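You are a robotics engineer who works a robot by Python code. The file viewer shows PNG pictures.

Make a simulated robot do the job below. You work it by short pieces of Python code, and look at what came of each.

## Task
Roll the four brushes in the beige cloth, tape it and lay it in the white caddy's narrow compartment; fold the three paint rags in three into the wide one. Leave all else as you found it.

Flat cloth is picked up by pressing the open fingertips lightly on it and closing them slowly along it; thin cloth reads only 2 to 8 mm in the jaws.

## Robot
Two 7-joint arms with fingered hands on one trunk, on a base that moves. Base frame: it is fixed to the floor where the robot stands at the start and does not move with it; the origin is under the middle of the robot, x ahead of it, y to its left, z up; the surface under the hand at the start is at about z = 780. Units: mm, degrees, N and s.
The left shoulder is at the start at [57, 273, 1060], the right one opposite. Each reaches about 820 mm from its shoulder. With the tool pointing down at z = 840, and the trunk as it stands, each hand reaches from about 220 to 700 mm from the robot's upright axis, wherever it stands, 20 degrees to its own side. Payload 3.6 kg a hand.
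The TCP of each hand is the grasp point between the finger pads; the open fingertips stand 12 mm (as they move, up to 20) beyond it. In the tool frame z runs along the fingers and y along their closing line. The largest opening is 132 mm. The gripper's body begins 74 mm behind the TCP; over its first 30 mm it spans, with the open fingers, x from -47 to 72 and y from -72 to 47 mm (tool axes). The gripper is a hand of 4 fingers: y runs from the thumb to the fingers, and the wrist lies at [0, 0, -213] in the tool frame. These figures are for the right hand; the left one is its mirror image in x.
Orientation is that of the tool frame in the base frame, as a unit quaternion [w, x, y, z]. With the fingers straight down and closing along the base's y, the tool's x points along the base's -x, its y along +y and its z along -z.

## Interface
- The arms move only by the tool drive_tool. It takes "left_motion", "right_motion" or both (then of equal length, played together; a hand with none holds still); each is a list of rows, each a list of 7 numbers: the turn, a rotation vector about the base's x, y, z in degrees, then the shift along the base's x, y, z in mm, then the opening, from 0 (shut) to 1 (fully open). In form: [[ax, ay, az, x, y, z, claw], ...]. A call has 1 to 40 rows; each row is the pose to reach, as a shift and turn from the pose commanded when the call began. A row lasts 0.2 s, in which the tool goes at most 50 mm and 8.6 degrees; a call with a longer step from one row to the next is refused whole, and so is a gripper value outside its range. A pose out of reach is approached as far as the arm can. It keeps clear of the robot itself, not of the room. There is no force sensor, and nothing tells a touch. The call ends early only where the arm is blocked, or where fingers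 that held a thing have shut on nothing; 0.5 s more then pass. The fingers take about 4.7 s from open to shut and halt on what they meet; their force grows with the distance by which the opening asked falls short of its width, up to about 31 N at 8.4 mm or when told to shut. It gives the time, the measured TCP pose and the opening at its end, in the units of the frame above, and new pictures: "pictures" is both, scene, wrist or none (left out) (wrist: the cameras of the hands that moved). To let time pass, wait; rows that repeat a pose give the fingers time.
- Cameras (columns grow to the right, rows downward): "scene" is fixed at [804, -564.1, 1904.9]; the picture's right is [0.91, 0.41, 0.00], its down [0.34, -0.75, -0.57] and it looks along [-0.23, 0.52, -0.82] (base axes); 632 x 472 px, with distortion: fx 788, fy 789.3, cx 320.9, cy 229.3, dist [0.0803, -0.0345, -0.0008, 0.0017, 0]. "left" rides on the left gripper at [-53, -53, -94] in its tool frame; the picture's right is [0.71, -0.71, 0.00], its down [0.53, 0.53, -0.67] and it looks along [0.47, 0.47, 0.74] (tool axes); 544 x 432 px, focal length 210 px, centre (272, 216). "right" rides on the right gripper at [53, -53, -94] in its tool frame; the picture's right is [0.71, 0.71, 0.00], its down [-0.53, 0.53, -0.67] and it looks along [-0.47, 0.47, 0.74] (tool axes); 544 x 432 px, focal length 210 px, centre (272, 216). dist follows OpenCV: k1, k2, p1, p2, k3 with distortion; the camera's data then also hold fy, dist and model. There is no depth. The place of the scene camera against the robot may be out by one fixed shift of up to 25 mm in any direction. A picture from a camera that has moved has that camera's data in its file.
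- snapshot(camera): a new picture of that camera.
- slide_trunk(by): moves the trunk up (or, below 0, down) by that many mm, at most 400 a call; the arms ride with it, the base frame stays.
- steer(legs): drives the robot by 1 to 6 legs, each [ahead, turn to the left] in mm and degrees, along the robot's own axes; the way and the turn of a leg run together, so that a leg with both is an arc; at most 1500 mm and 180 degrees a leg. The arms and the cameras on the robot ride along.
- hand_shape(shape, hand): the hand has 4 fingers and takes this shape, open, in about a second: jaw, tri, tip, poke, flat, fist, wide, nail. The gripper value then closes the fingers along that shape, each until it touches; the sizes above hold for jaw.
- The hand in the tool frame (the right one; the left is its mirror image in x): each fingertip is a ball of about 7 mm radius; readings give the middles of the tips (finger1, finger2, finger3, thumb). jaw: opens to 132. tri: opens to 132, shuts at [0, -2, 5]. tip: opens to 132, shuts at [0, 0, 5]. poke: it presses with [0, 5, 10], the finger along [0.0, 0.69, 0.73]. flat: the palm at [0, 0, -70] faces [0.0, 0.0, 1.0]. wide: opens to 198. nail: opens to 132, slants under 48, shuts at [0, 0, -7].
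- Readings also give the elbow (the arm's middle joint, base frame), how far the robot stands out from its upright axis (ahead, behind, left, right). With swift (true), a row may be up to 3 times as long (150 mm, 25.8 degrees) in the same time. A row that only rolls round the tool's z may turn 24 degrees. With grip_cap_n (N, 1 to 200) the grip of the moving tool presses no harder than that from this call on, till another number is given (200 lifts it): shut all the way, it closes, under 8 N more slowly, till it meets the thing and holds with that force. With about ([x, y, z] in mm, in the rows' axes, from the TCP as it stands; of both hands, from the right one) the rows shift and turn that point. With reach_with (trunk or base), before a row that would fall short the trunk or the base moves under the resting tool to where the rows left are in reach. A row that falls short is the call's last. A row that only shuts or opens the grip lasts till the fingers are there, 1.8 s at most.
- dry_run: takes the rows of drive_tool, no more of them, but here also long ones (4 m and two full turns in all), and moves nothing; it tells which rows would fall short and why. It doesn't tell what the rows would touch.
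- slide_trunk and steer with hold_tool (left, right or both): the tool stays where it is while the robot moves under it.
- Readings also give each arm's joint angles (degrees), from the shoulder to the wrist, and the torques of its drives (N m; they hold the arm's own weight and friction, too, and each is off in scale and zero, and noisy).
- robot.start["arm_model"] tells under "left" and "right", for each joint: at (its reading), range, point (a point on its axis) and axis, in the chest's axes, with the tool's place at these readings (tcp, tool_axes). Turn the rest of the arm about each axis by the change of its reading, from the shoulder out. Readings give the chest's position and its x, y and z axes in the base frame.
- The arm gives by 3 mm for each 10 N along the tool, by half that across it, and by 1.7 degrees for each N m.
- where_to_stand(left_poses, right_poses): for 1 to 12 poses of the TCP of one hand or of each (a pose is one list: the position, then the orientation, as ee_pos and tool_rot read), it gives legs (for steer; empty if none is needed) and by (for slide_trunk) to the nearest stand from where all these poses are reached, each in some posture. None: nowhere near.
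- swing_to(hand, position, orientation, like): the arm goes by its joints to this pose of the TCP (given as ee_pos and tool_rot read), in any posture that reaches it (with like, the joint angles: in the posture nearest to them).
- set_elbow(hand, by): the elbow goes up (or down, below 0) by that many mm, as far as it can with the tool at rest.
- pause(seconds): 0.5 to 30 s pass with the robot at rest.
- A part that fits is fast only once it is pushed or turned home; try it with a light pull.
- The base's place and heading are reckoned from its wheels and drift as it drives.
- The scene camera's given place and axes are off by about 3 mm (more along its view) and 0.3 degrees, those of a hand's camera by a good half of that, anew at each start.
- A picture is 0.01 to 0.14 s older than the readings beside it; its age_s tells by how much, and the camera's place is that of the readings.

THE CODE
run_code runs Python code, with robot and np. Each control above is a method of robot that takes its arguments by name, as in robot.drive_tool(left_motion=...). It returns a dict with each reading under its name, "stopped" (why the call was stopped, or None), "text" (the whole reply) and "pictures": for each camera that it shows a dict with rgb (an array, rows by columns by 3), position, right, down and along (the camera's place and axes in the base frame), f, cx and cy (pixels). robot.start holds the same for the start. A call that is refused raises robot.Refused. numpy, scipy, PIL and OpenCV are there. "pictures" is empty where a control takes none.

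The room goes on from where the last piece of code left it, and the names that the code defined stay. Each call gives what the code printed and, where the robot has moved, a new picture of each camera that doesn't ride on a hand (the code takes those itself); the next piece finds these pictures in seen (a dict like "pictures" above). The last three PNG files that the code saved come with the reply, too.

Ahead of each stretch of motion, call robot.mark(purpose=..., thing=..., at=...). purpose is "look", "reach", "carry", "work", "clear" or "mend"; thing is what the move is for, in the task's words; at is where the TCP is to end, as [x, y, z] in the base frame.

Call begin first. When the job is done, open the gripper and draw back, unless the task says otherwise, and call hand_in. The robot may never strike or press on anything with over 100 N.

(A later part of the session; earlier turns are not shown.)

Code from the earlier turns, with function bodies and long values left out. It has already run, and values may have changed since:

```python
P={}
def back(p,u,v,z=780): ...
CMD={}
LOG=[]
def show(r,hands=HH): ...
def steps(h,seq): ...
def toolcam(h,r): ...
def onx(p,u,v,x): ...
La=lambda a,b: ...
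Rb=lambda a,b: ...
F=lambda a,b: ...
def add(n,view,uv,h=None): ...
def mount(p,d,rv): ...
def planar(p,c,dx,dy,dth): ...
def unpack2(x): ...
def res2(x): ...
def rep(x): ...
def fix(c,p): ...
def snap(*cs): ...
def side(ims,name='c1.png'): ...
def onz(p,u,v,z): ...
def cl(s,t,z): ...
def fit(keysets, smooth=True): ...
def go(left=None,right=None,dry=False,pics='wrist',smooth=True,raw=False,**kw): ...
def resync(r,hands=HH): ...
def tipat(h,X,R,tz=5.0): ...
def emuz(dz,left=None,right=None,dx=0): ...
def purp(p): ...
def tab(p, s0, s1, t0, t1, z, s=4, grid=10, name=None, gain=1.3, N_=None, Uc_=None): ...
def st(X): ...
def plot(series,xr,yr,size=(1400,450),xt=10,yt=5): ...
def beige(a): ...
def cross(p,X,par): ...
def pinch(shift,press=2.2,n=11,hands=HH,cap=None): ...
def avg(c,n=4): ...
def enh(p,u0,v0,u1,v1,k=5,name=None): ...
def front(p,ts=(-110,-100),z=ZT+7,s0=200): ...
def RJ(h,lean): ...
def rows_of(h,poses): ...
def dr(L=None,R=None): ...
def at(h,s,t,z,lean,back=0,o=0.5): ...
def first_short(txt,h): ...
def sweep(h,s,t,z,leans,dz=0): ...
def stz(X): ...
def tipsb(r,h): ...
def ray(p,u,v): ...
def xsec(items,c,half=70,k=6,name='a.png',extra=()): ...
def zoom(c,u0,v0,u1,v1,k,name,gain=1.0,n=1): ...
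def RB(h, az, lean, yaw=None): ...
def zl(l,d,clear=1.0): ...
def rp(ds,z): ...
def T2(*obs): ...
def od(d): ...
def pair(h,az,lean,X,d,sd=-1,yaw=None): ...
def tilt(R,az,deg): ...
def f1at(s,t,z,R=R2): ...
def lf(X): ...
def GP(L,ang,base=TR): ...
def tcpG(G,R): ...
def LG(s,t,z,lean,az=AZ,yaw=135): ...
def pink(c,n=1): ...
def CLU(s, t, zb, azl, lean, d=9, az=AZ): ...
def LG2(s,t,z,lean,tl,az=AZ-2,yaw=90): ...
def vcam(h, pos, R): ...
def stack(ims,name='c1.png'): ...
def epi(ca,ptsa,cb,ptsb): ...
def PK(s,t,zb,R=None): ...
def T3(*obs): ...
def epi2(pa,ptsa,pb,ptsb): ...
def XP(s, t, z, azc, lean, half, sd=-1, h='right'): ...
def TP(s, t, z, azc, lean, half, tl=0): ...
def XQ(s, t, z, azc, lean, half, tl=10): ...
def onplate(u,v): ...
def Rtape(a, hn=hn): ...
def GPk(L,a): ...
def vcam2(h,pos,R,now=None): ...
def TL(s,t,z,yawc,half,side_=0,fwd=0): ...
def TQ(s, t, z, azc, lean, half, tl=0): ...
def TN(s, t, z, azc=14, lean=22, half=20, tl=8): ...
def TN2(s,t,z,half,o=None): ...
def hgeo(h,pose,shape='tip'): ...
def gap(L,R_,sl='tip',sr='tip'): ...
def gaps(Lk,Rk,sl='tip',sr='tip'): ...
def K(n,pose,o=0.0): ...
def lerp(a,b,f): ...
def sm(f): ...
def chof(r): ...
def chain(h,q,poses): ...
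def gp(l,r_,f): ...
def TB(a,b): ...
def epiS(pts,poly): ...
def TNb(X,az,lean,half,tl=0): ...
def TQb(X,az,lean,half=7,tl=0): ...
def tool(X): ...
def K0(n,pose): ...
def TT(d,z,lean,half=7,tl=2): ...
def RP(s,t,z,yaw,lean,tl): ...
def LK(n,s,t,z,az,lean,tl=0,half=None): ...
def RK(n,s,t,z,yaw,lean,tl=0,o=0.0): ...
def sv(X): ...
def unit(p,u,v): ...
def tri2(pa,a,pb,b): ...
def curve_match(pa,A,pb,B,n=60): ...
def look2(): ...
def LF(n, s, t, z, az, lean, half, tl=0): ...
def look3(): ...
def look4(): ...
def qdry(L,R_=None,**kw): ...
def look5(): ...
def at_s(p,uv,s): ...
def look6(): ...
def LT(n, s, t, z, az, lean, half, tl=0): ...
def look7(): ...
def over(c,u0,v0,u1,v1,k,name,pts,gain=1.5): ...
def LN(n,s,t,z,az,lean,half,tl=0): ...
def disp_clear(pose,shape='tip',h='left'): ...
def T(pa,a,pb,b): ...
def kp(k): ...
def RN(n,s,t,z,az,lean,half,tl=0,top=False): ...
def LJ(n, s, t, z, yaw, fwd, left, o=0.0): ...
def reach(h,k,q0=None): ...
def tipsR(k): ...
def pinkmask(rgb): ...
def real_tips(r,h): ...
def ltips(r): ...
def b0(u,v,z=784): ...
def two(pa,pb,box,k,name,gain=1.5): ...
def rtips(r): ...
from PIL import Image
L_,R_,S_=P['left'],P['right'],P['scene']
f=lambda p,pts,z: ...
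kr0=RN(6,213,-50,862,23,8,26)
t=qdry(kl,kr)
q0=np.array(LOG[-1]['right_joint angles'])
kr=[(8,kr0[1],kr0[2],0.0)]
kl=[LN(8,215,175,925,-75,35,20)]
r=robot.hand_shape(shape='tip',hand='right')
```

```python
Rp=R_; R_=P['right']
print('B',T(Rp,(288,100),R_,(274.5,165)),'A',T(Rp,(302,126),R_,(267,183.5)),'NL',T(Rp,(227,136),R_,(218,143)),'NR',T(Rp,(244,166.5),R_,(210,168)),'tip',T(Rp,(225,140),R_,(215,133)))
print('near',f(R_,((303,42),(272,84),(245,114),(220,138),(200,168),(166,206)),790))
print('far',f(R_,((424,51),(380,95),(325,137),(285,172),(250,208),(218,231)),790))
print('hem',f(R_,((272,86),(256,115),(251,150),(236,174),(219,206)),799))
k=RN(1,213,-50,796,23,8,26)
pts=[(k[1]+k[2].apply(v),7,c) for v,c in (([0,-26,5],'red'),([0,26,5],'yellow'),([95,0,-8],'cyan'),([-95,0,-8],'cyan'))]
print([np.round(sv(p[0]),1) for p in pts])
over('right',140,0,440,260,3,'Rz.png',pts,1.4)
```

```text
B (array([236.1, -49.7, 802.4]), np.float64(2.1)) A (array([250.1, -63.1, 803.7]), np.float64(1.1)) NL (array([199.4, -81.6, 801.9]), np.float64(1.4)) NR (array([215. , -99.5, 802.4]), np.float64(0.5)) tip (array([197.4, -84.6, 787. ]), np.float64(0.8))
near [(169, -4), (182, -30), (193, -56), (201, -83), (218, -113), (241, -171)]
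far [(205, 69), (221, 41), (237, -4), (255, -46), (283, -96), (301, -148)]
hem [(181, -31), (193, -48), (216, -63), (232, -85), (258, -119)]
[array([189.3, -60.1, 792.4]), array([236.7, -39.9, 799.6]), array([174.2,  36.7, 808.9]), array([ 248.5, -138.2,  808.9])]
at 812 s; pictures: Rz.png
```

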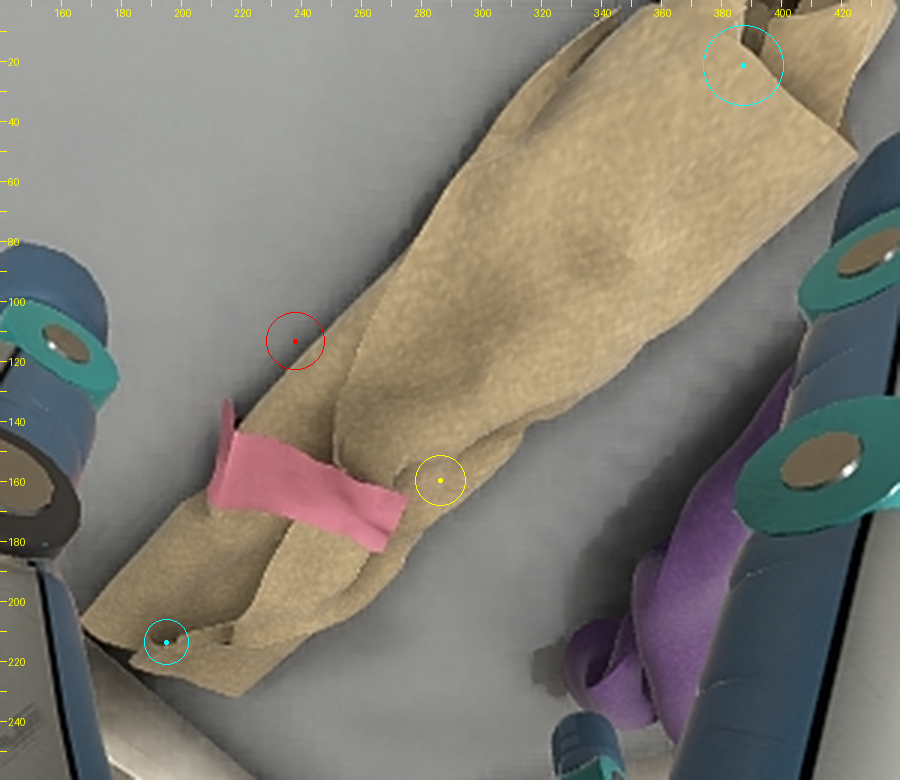

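```python
e=np.array([np.cos(np.radians(23)),np.sin(np.radians(23))])
c0=np.array([187.0,-88.5])+27*e
c1=c0+4.5*e
ks=[RN(6,*c0,822,23,9,27),RN(3,*c0,803,23,9,27),RN(2,*c0,795.8,23,9,27)]
ks2=[RN(4,*c1,796.3,23,9,22.5),RN(1,*c1,796.3,23,9,22.5)]
for k in (ks[-1],ks2[0]):
    h=27 if k is ks[-1] else 22.5
    print([np.round(sv(k[1]+k[2].apply(v)),1) for v in ([0,-h,5],[0,h,5],[91,0,-6],[-91,0,-4])])
t=qdry(None,ks+ks2); print(t[:60])
if t.startswith('every'):
    robot.mark(purpose='work',thing='press the end of the tape on the roll',at=[float(x) for x in ks2[-1][1]])
    r=go(None,ks,pics='none',grip_cap_n=8)
    print([np.round(sv(x),1) for x in rtips(r)])
    snap(); zoom('right',100,40,400,300,3,'Rz.png',1.5,2)
```

```text
[array([187.3, -88.4, 791.6]), array([236.4, -67.5, 800. ]), array([174.7,   5.1, 806.7]), array([ 246.1, -162.3,  804.7])]
[array([195.5, -84.9, 792.8]), array([236.5, -67.5, 799.8]), array([178.9,   6.9, 807.2]), array([ 250.3, -160.5,  805.2])]
every row is in reach
right fingertips at the last pose, as 
t 815.2 stopped None
right pos [633.2 -42.7 801.9] d [0.7 0.2 1.2] rot err [-0.5 -0.2  0.1] w 39.4 q [117.  53. -99. 103. 103. -67.  50.] tq [14.34, 4.03, 3.2, -1.02, 0.0, 0.0, 0.08]
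   tips [[95.8, -0.6, -8.9], [0.6, 24.3, 5.3], [-97.3, -0.1, -10.3], [0.2, -26.2, 4.8]]
[array([172.4,   9.3, 809.8]), array([234.4, -67.8, 800.4]), array([ 248.3, -168.2,  812.9]), array([188.6, -87.8, 793.1])]
at 815 s; pictures: scene, Rz.png
```

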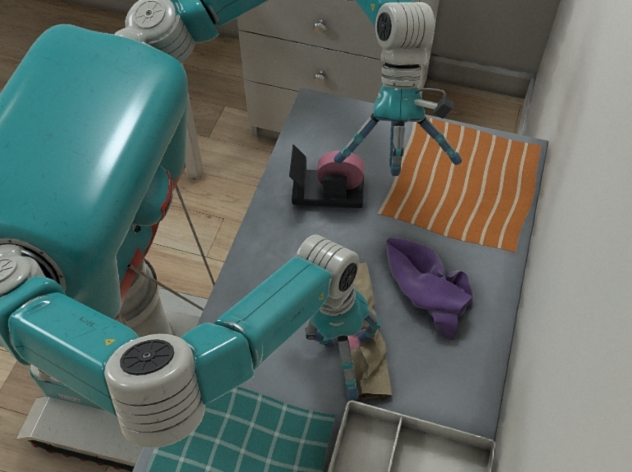

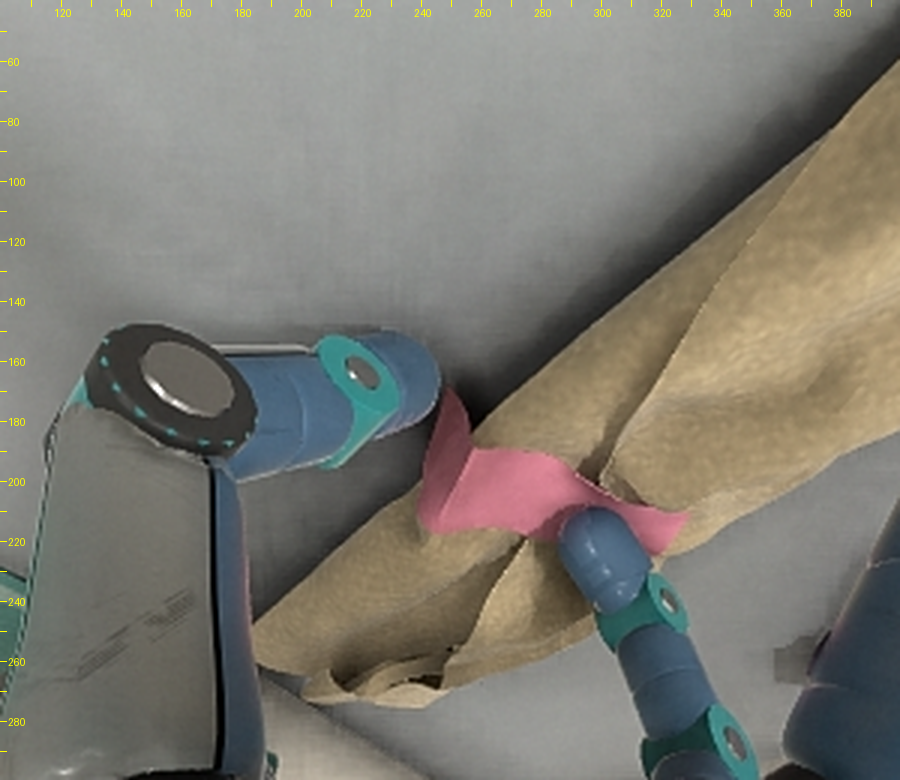

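```python
c1=c0+5*e+np.array([-0.8,2.0])
ks2=[RN(4,*c1,796.0,23,9,22),RN(1,*c1,796.0,23,9,22)]
r=go(None,ks2,pics='none',grip_cap_n=8)
print([np.round(sv(x),1) for x in rtips(r)])
S0=S_
snap(); zoom('right',100,40,400,300,3,'Rz.png',1.5,2)
two(S0,P['scene'],(300,360,520,472),4,'Sz.png')
```

```text
t 817.2 stopped None
right pos [635.8 -38.2 802.4] d [-0.1  0.4  1.5] rot err [ 0.2 -0.   0.1] w 29.2 q [117.  52. -99. 102. 104. -67.  50.] tq [15.08, 3.93, 2.73, -0.95, 0.0, 0.16, 0.1]
   tips [[92.7, 0.0, -6.9], [-0.2, 20.8, 5.7], [-94.1, -0.1, -7.5], [-0.2, -20.8, 4.5]]
[array([177.5,  10.9, 809.4]), array([234.7, -65.7, 800.1]), array([ 250.7, -161. ,  809.6]), array([196.7, -81.9, 794.7])]
at 817 s; pictures: scene, Rz.png, Sz.png
```

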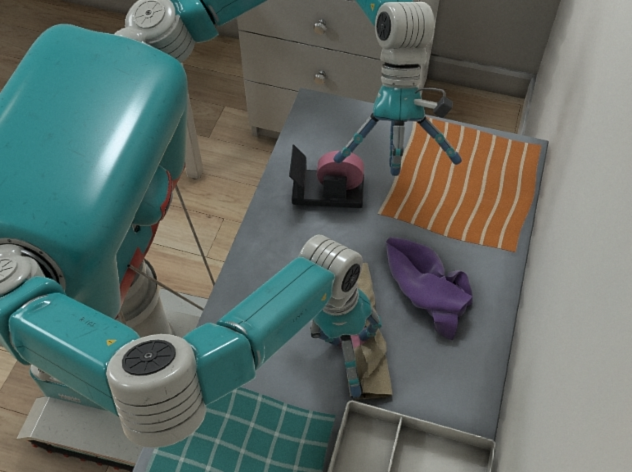

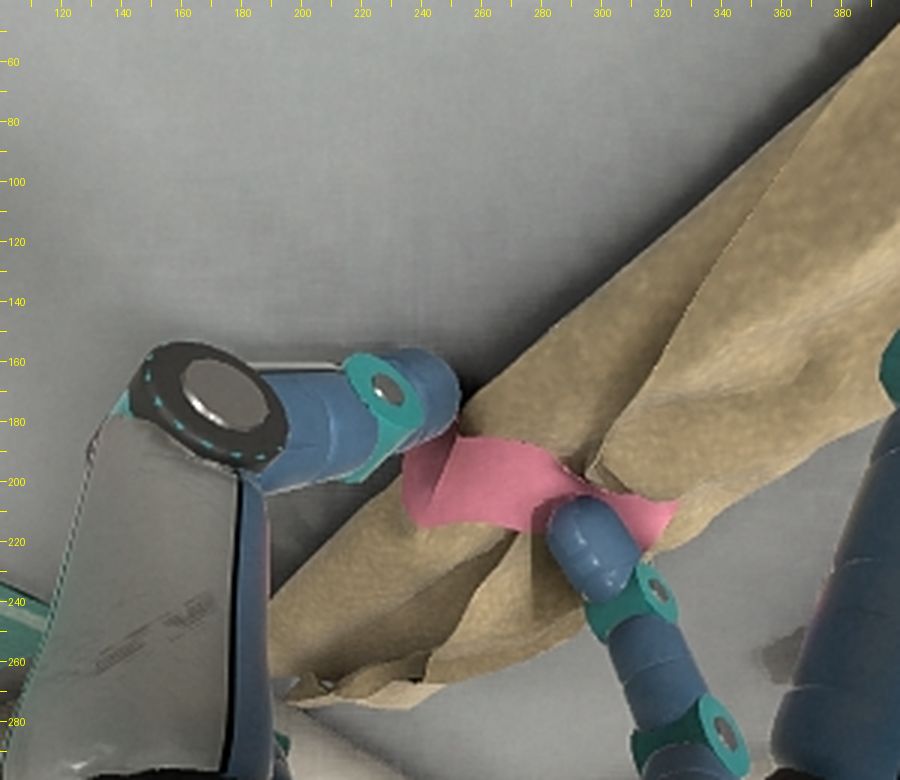

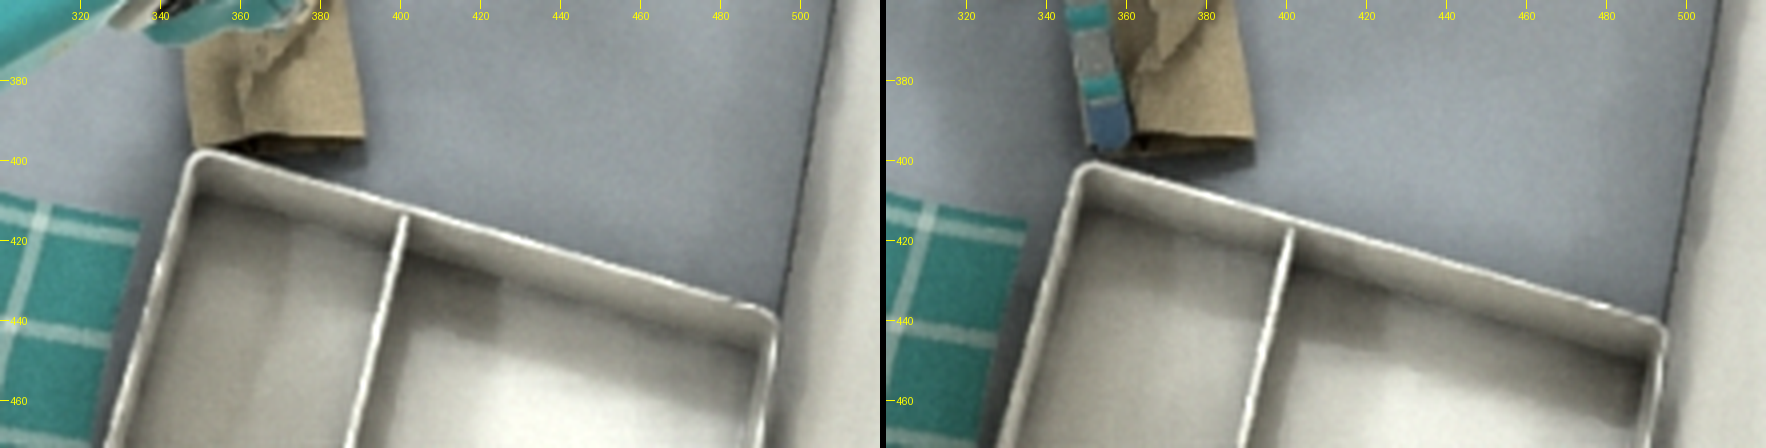

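```python
c2=c1+2*e+np.array([0.5,-1.2])
ks=[RN(2,*c2,795.5,23,9,19.5),RN(1,*c2,795.5,23,9,19.5)]
r=go(None,ks,pics='none',grip_cap_n=8)
print([np.round(sv(x),1) for x in rtips(r)])
cg=np.array([213.0,-50.5])
ks=[RN(2,*(c2-3*e),803,23,9,23),RN(2,*(0.6*c2+0.4*cg-2*e),813,23,9,26),RN(2,*cg,811,23,8,27),RN(3,*cg,795.5,23,8,27)]
t=qdry(None,ks); print(t[:60])
if t.startswith('every'):
    robot.mark(purpose='reach',thing='the taped roll of brushes',at=[float(x) for x in ks[-1][1]])
    r=go(None,ks,pics='none')
    print([np.round(sv(x),1) for x in rtips(r)])
    snap(); zoom('right',100,40,400,300,3,'Rz.png',1.5,2)
```

```text
t 818.6 stopped None
right pos [638.1 -38.7 801.5] d [-0.2  0.   1.1] rot err [0.1 0.  0.1] w 21.1 q [116.  52. -99. 101. 104. -67.  49.] tq [16.16, 4.3, 3.56, -1.01, -0.02, 0.05, 0.03]
   tips [[85.6, 0.1, -1.0], [-0.1, 11.4, 1.5], [-87.2, 0.1, -2.5], [0.2, -14.5, 4.0]]
[array([183.5,   4. , 802.6]), array([227.7, -70.2, 801.8]), array([ 251.1, -155. ,  803.9]), array([204.5, -79.9, 795.3])]
every row is in reach
right fingertips at the last pose, as 
t 820.9 stopped None
right pos [631.  -14.6 802.6] d [0.3 0.9 2.1] rot err [ 0.  -0.4  0.2] w 39.8 q [117.  48. -99.  99. 105. -68.  51.] tq [14.41, 3.6, 2.44, -0.61, 0.12, 0.08, 0.12]
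   tips [[96.5, -0.4, -9.3], [0.2, 26.6, 5.0], [-93.1, -0.7, -7.0], [-0.1, -26.2, 5.5]]
[array([173.2,  38.1, 811.4]), array([237.5, -39.1, 801.5]), array([ 247.8, -136.2,  809.7]), array([189.7, -59.9, 793.4])]
at 821 s; pictures: scene, Rz.png
```

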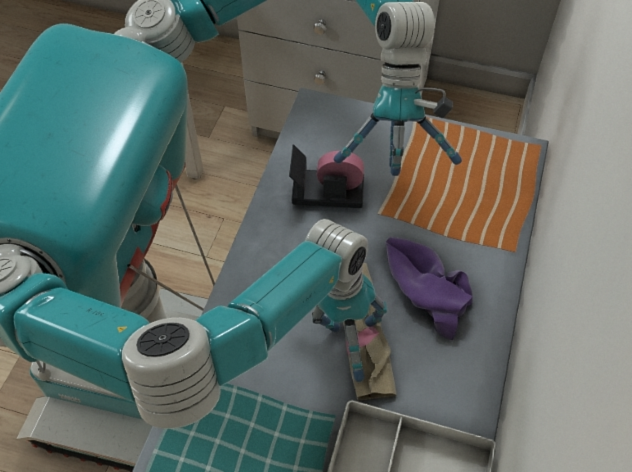

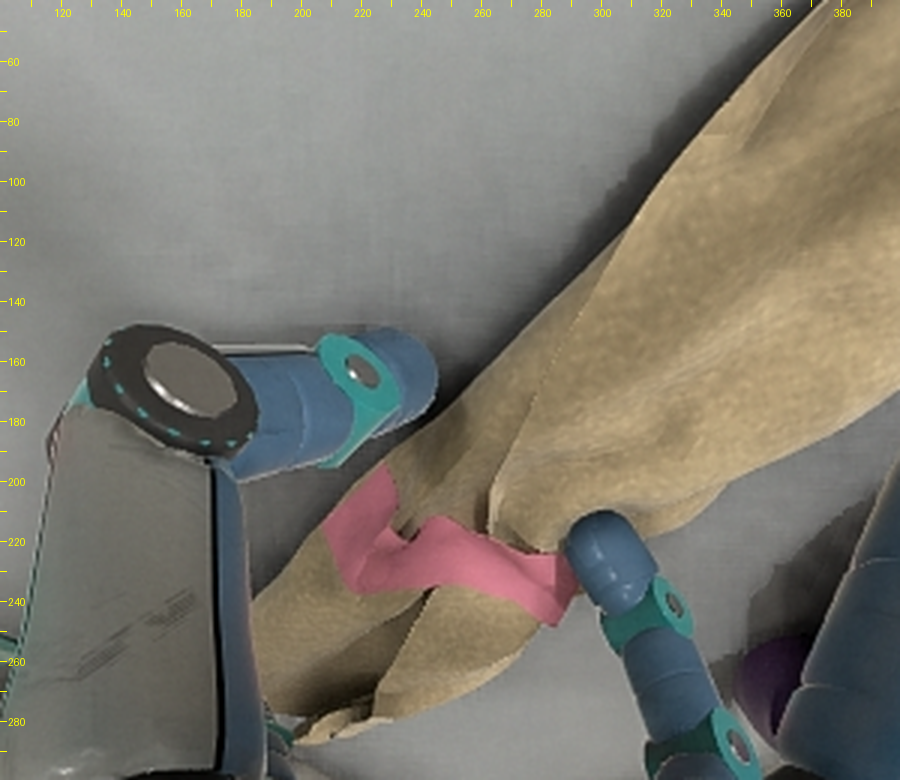

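```python
R_=P['right'];S_=P['scene']
print('near',f(R_,((374,40),(335,84),(305,120),(255,168),(228,194),(207,214),(185,240)),790))
print('far',f(R_,((398,170),(345,197),(320,217),(275,250),(230,279)),792))
print('hem',f(R_,((308,116),(280,166),(262,207),(242,237),(224,275)),799))
print('tape',f(R_,((289,224),(284,248),(245,212),(220,237)),799),f(R_,((228,194),(207,214)),792))
print('scene',f(S_,((352,390),(356,398),(396,395),(391,350)),792))
zoom('scene',320,240,440,420,5,'Sz.png',1.4,4)
Image.fromarray(np.clip(R_['rgb']*1.4,0,255).astype('uint8')).resize((1088,864),Image.LANCZOS).save('R.png')
Image.fromarray(np.clip(P['left']['rgb']*1.2,0,255).astype('uint8')).resize((1088,864),Image.LANCZOS).save('L.png')
```

```text
near [(165, 11), (174, -5), (183, -21), (197, -54), (207, -76), (216, -97), (232, -128)]
far [(234, 22), (242, -10), (253, -29), (277, -73), (303, -130)]
hem [(177, -20), (196, -40), (218, -59), (239, -84), (281, -123)]
tape [(242, -50), (267, -62), (217, -70), (232, -97)] [(206, -75), (214, -96)]
scene [(246, -155), (255, -165), (311, -142), (286, -73)]
at 821 s; pictures: Sz.png, R.png, L.png
```

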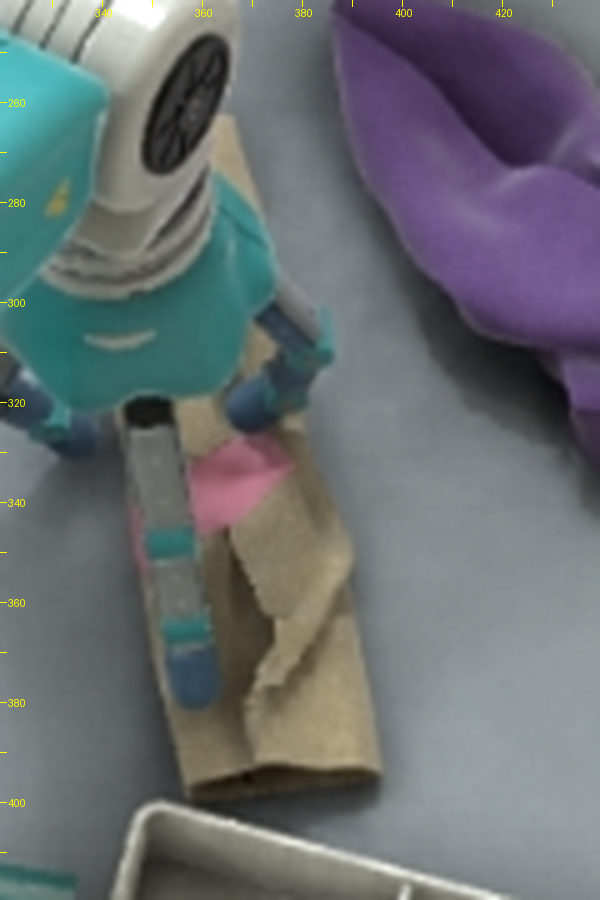

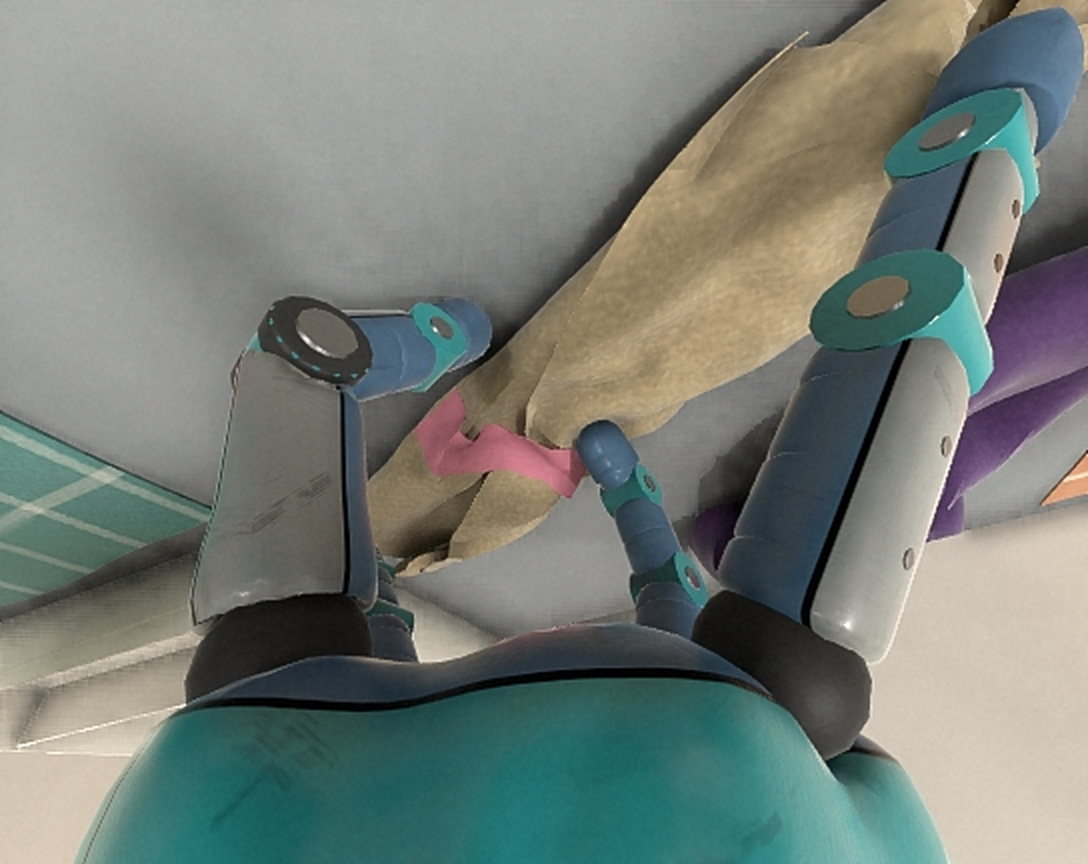

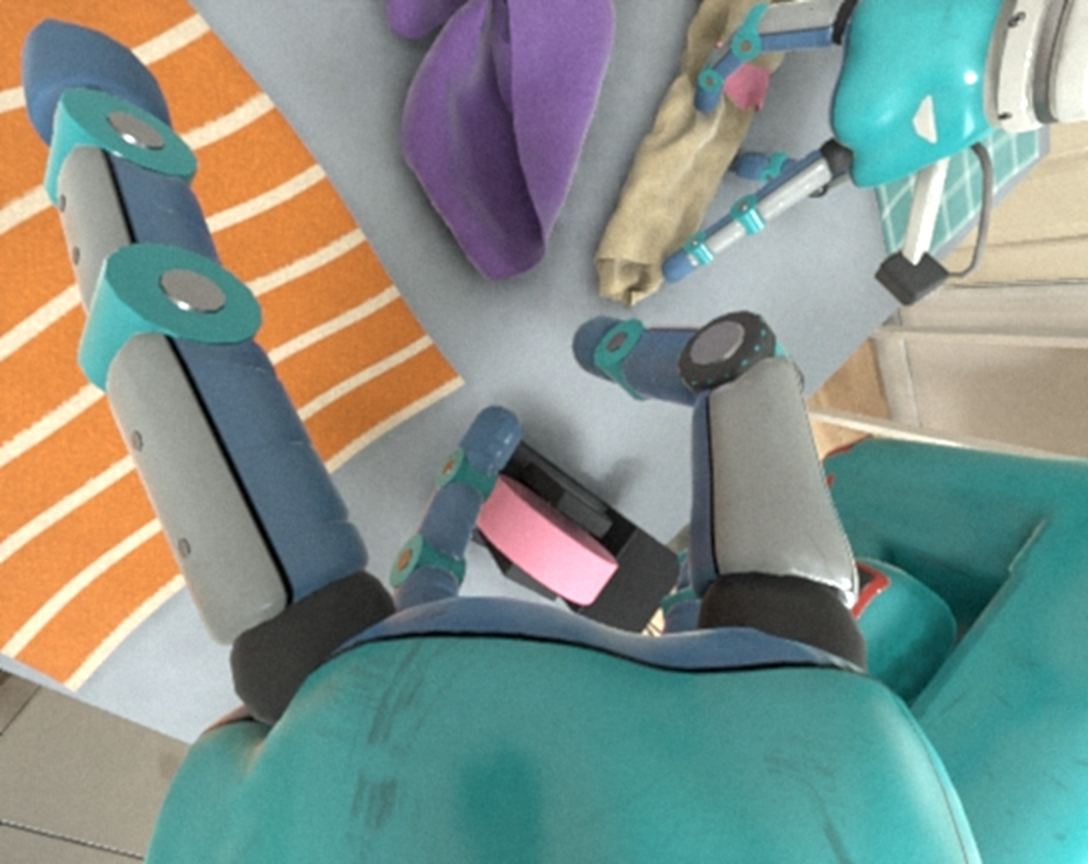

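```python
cg2=cg+3.5*e
ks=[RN(3,*(cg+3*e),796.5,23,8,20.5),RN(6,*cg2,801.5,23,7,7),RN(3,*cg2,802,23,7,7)]
t=qdry(None,ks); print(t[:60])
if t.startswith('every'):
    robot.mark(purpose='reach',thing='the taped roll of brushes',at=[float(x) for x in ks[-1][1]])
    r=go(None,ks,pics='none',grip_cap_n=20,smooth=False)
    print([np.round(sv(x),1) for x in rtips(r)])
    snap(); zoom('right',100,40,400,300,3,'Rz.png',1.5,2); zoom('left',270,0,470,170,5,'Lz.png',1.3,2)
```

```text
every row is in reach
right fingertips at the last pose, as 
t 823.8 stopped None
right pos [634.1 -13.6 807.4] d [0.3 0.1 0.4] rot err [-0.1 -0.1  0.1] w 14.0 q [117.  47. -98.  97. 107. -69.  49.] tq [17.08, 5.32, 3.76, -1.41, -0.03, 0.07, 0.04]
   tips [[77.2, -0.5, 4.0], [-0.2, 5.7, 1.2], [-78.1, -0.3, 3.2], [-0.4, -6.7, 2.9]]
[array([185.7,  21.7, 803.1]), array([221.4, -47.2, 806.9]), array([ 246.6, -121.1,  804.4]), array([210.3, -52.1, 803.7])]
at 824 s; pictures: scene, Rz.png, Lz.png
```

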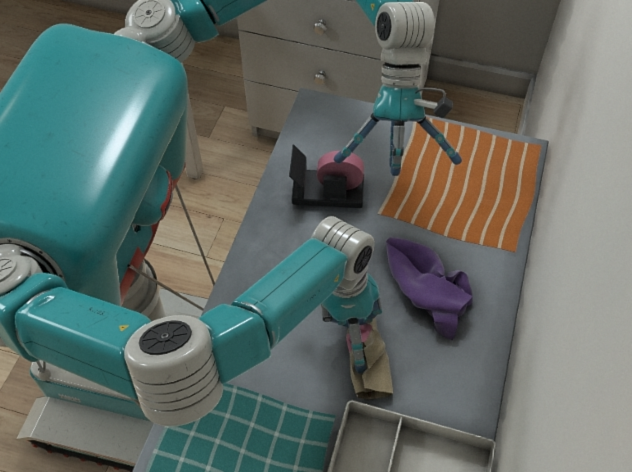

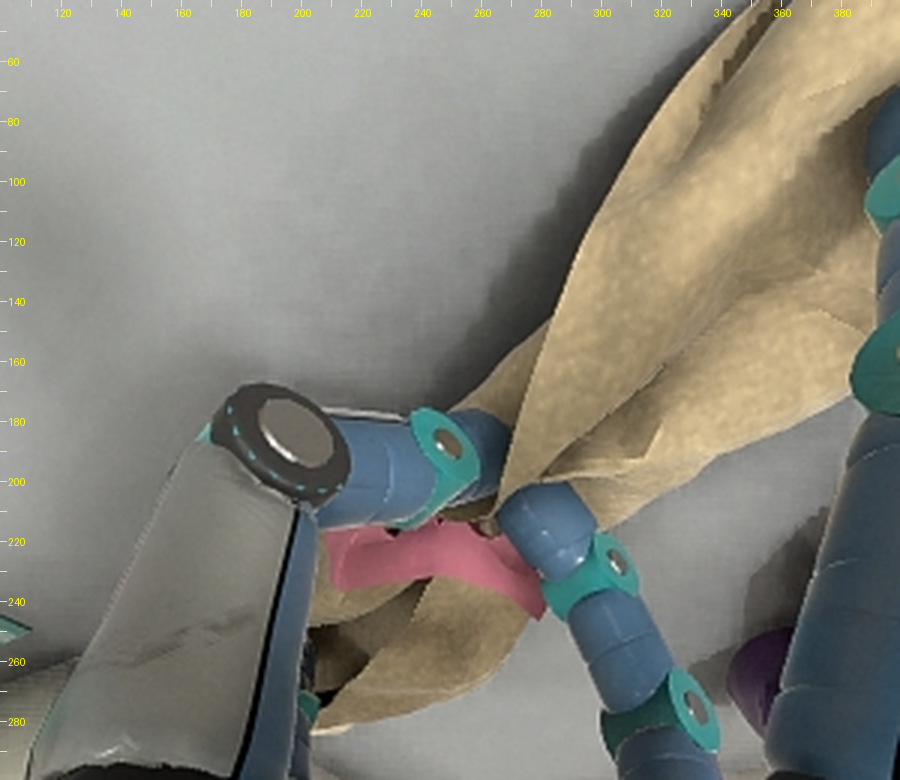

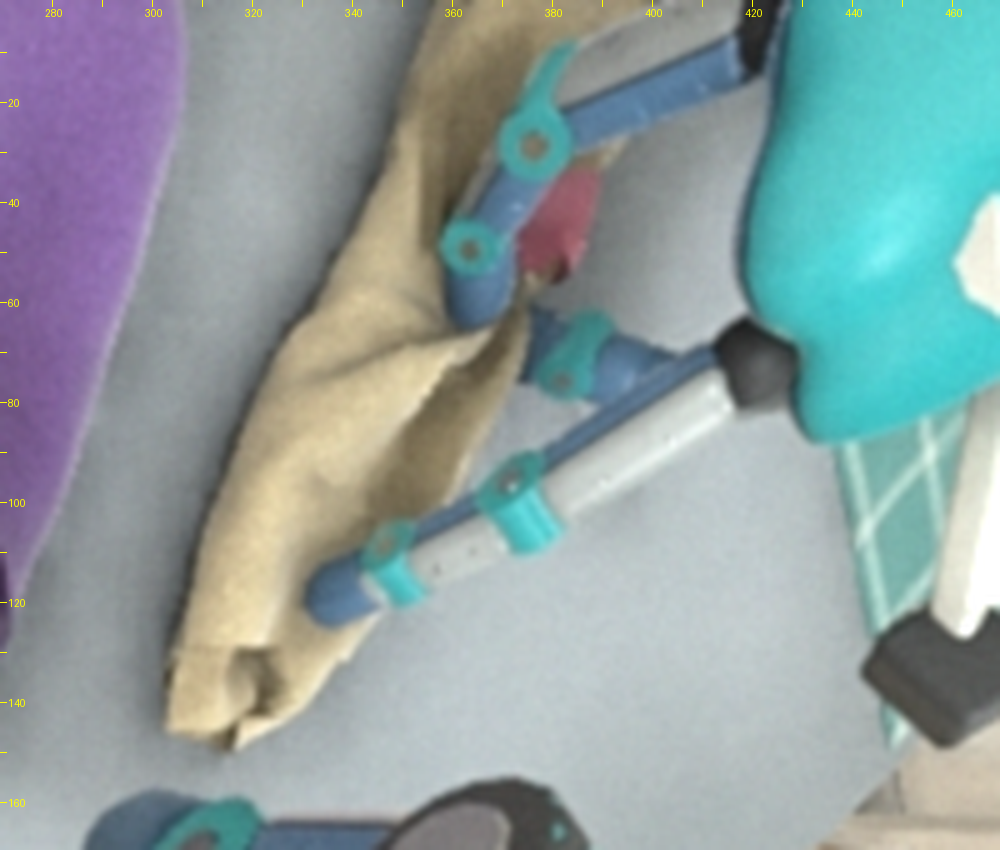

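```python
ks=[RN(5,*(cg2+3*e),828,23,7,7)]
robot.mark(purpose='carry',thing='the taped roll of brushes',at=[float(x) for x in ks[-1][1]])
r=go(None,ks,pics='none')
print([np.round(sv(x),1) for x in rtips(r)])
snap(); zoom('right',100,40,460,300,3,'Rz.png',1.5,2); zoom('left',270,0,470,170,5,'Lz.png',1.3,2); zoom('scene',300,240,440,420,5,'Sz.png',1.4,4)
```

```text
t 825.4 stopped None
right pos [636.6 -12.  833.7] d [0.2 0.3 0.7] rot err [-0.1 -0.1  0.1] w 14.0 q [119.  48. -96.  95. 109. -72.  48.] tq [16.3, 5.43, 3.81, -1.74, -0.05, 0.08, -0.03]
   tips [[74.6, 0.4, 3.4], [-0.2, 5.7, 1.2], [-75.3, -0.2, 4.3], [-0.4, -6.7, 2.9]]
[array([190.1,  21. , 830.2]), array([224. , -45.9, 833.2]), array([ 248.4, -117.1,  829.6]), array([213. , -50.8, 830. ])]
at 826 s; pictures: scene, Rz.png, Lz.png, Sz.png
```

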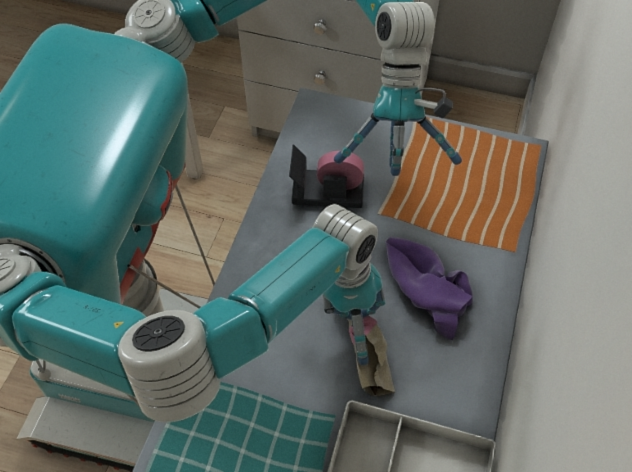

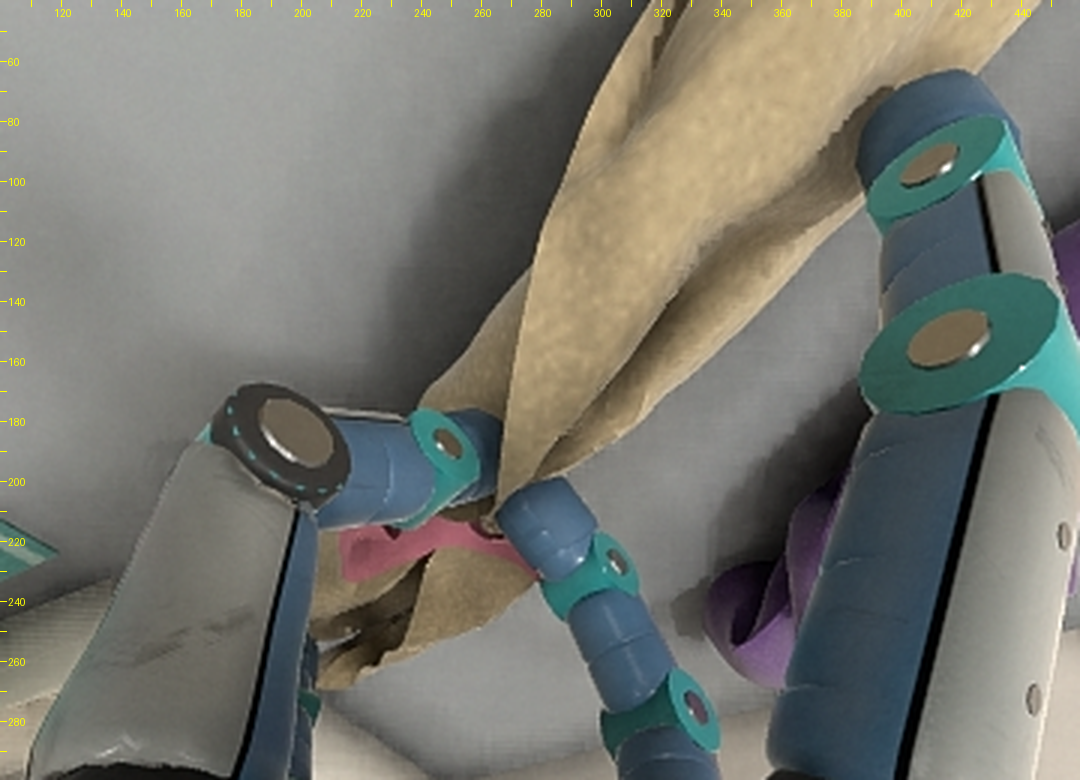

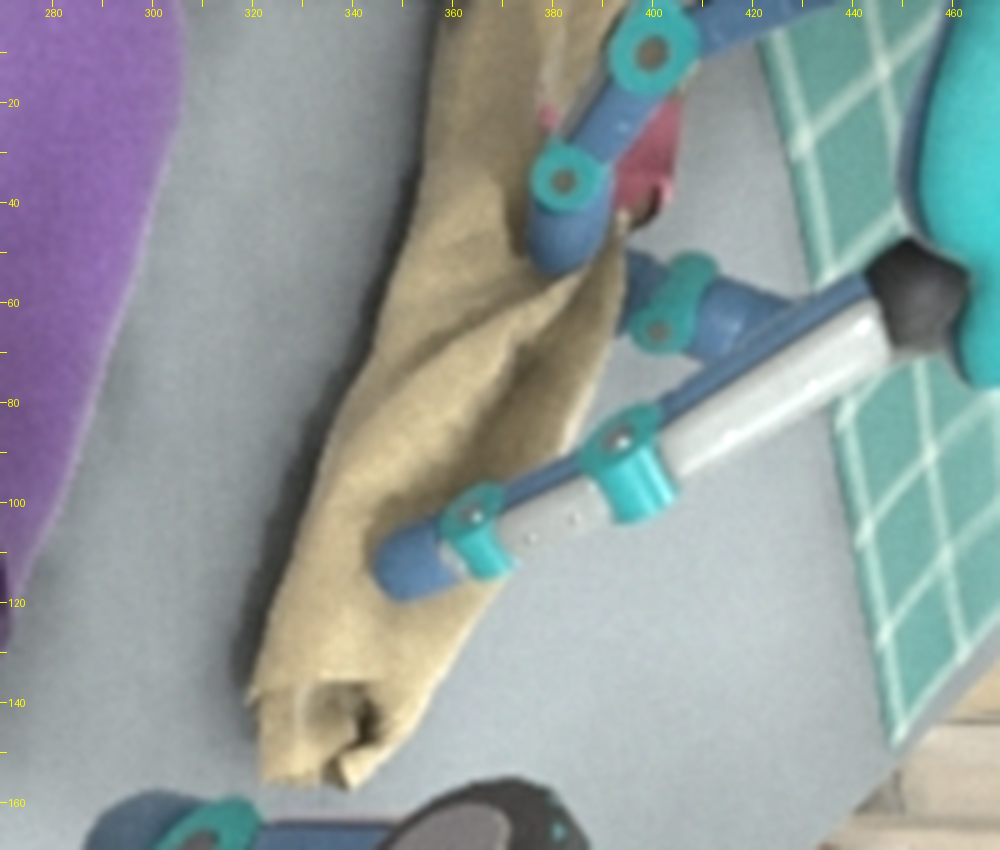

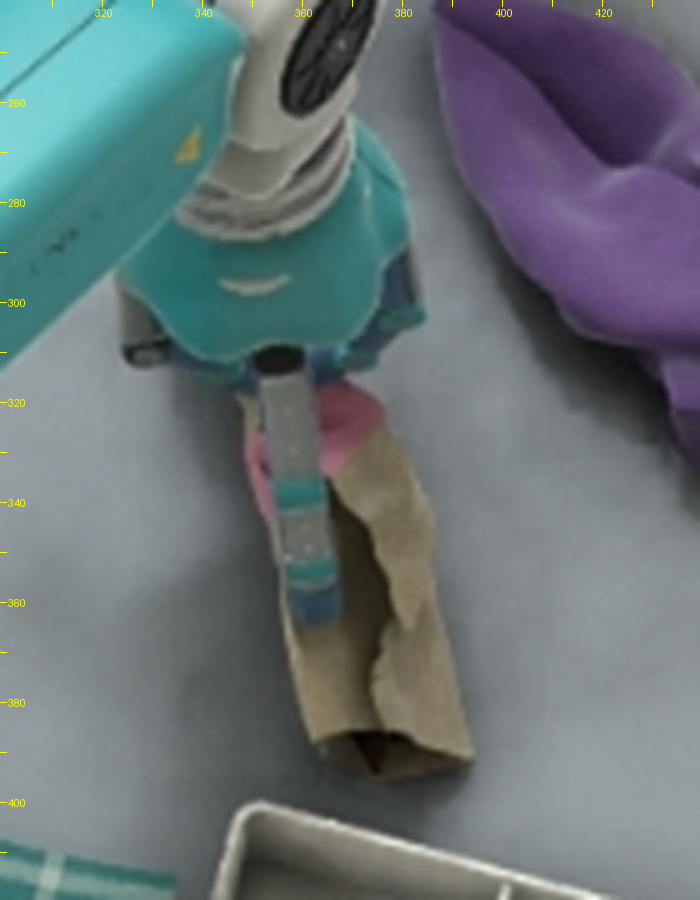

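```python
ks=[RN(4,*(cg2+3*e),850,23,7,7)]
r=go(None,ks,pics='none')
print([np.round(sv(x),1) for x in rtips(r)])
snap(); zoom('right',100,0,480,300,3,'Rz.png',1.5,2); zoom('left',290,0,490,190,5,'Lz.png',1.3,2); zoom('scene',300,240,440,420,5,'Sz.png',1.4,4)
```

```text
t 826.6 stopped None
right pos [636.6 -11.6 855.4] d [0.2 0.7 0.4] rot err [-0.1 -0.1  0.1] w 14.0 q [120.  48. -95.  94. 111. -75.  47.] tq [16.7, 4.05, 3.59, -1.9, 0.01, 0.03, 0.0]
   tips [[74.6, 0.4, 3.4], [-0.2, 5.7, 1.2], [-75.3, -0.2, 4.3], [-0.4, -6.7, 2.9]]
[array([190.2,  21.4, 851.9]), array([224.1, -45.5, 854.9]), array([ 248.5, -116.7,  851.3]), array([213. , -50.4, 851.7])]
at 827 s; pictures: scene, Rz.png, Lz.png, Sz.png
```

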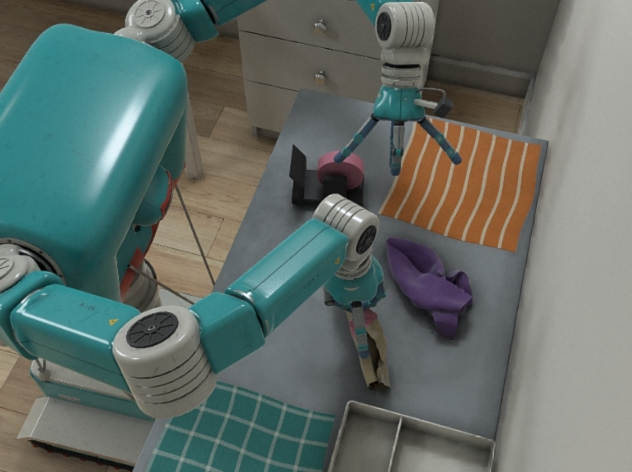

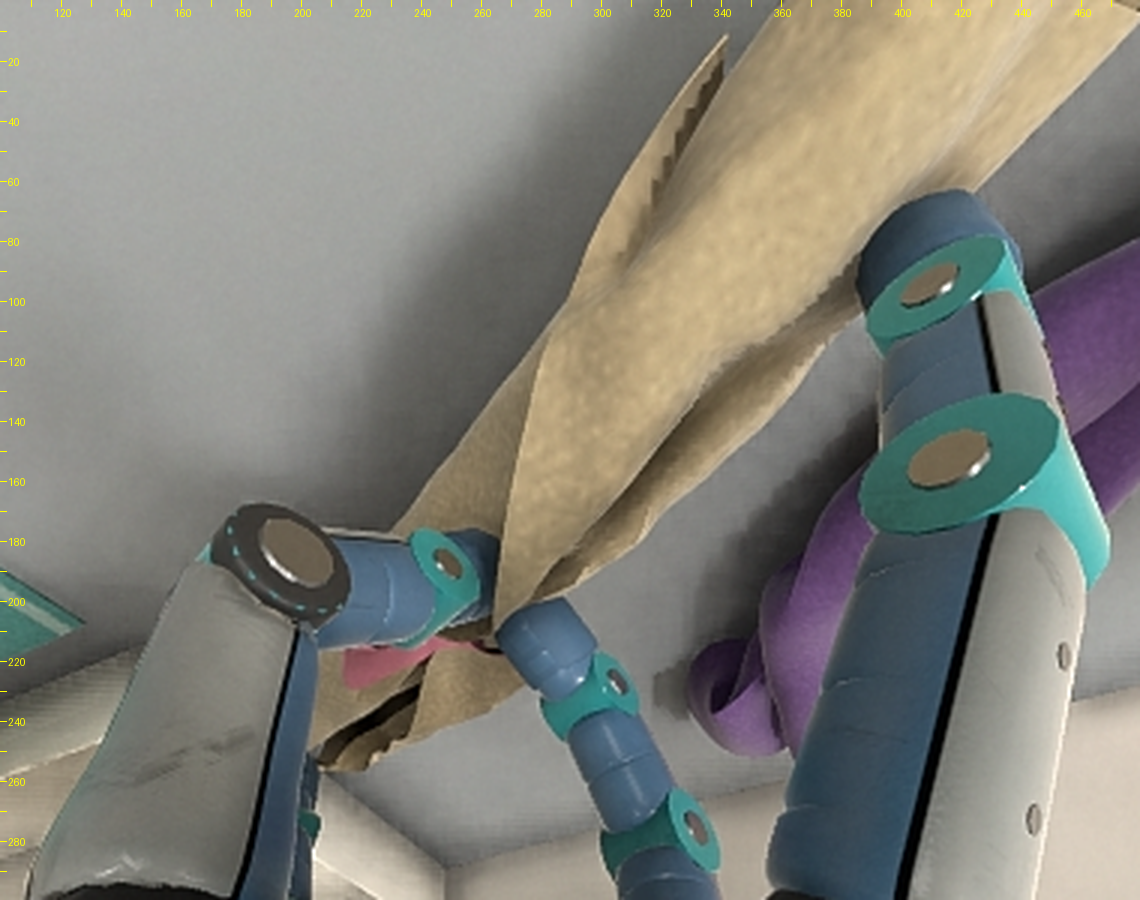

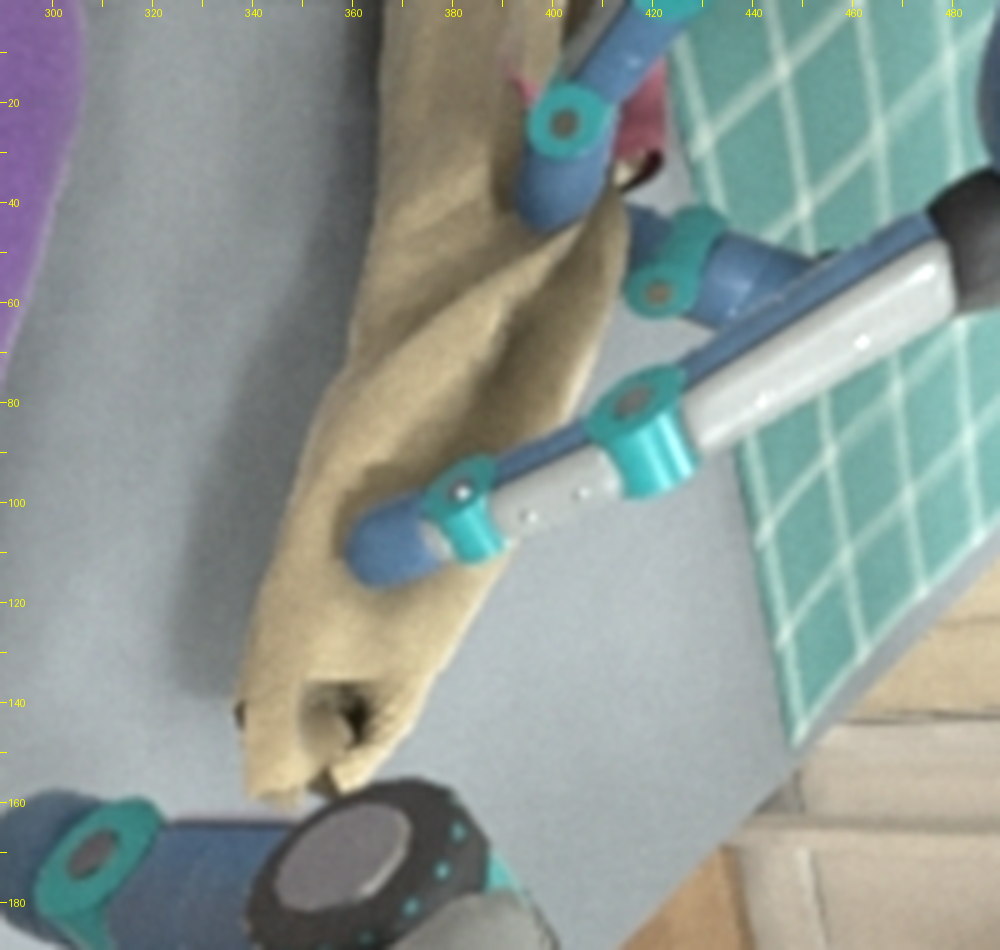

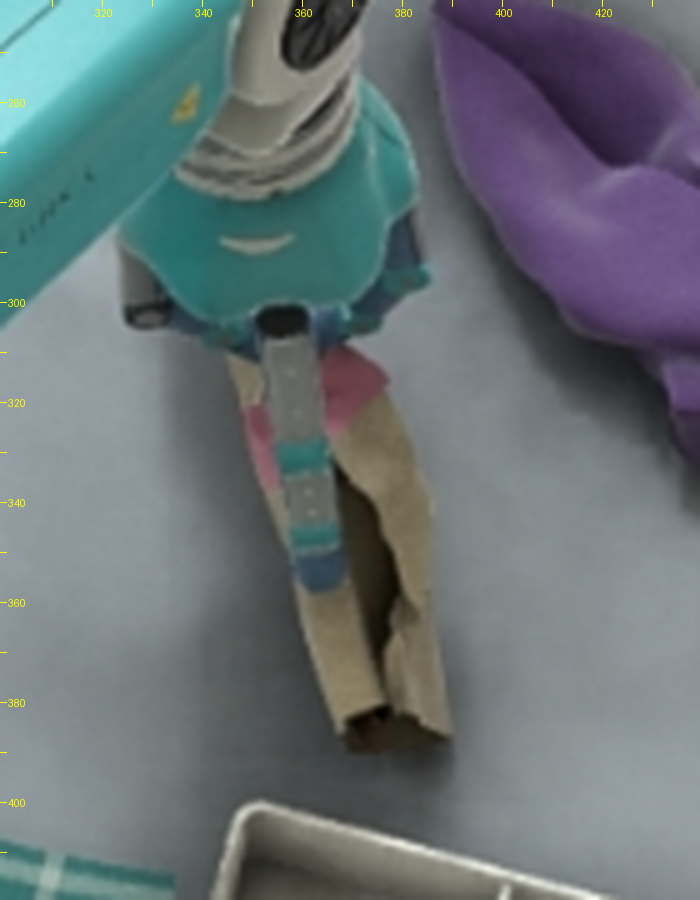

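```python
R_=P['right'];S_=P['scene'];L_=P['left']
for a in ((390,386.5),(384,383),(377,381),(368,385),(373,390)):
    print(a,[T(S_,a,R_,b) for b in ((221,256),(207,256),(206,250))])
# left end: from the L ray at distances ~118 from the pinch
for uv in ((345,160),(360,157),(355,137)):
    for z in (810,820,830,840):
        X=sv(back(L_,*uv,z)); print(uv,z,np.round(X[:2]),round(float(np.linalg.norm(X[:2]-np.array([218,-48])))))
# right end by ray length
for z in (790,800,810,820):
    X=sv(back(S_,378,389,z)); print(z,np.round(X[:2]),round(float(np.linalg.norm(X[:2]-np.array([222,-48])))))
Image.fromarray(np.clip(R_['rgb']*1.4,0,255).astype('uint8')).resize((1088,864),Image.LANCZOS).save('R.png')
print('caddy rim',[np.round(sv(back(S_,u,v,822)),1)[:2] for u,v in ((348,400),(401,416),(494,440),(328,470),(388,470),(490,470))])
```

```text
(390, 386.5) [(array([ 302. , -139.8,  815.4]), np.float64(6.6)), (array([ 297.6, -146.4,  818.7]), np.float64(6.6)), (array([ 296.1, -145.3,  813.4]), np.float64(10.2))]
(384, 383) [(array([ 294. , -137. ,  819.6]), np.float64(11.4)), (array([ 289.9, -143.5,  822.6]), np.float64(1.3)), (array([ 288.4, -142.5,  817.5]), np.float64(4.7))]
(377, 381) [(array([ 285.9, -135.7,  823. ]), np.float64(18.6)), (array([ 282.1, -141.9,  825.7]), np.float64(6.4)), (array([ 280.7, -141. ,  820.7]), np.float64(3.1))]
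(368, 385) [(array([ 279.5, -139.7,  822.4]), np.float64(33.0)), (array([ 276.1, -146. ,  824.7]), np.float64(20.8)), (array([ 274.7, -145.1,  819.6]), np.float64(17.6))]
(373, 390) [(array([ 287.5, -143.7,  817.2]), np.float64(30.6)), (array([ 283.8, -150.3,  819.7]), np.float64(17.8)), (array([ 282.4, -149.4,  814.4]), np.float64(14.4))]
(345, 160) 810 [139.  37.] 116
(345, 160) 820 [144.  44.] 118
(345, 160) 830 [150.  52.] 121
(345, 160) 840 [155.  59.] 124
(360, 157) 810 [126.  13.] 110
(360, 157) 820 [133.  22.] 110
(360, 157) 830 [139.  30.] 111
(360, 157) 840 [145.  39.] 113
(355, 137) 810 [155.   9.] 85
(355, 137) 820 [159.  18.] 88
(355, 137) 830 [164.  26.] 91
(355, 137) 840 [169.  35.] 96
790 [ 283. -140.] 111
800 [ 283. -145.] 115
810 [ 284. -149.] 118
820 [ 284. -154.] 122
caddy rim [array([ 247. , -183.8]), array([ 326.2, -184.2]), array([ 458.6, -178.7]), array([ 248.6, -289.2]), array([ 327.4, -264.4]), array([ 460.5, -222. ])]
at 827 s; pictures: R.png
```

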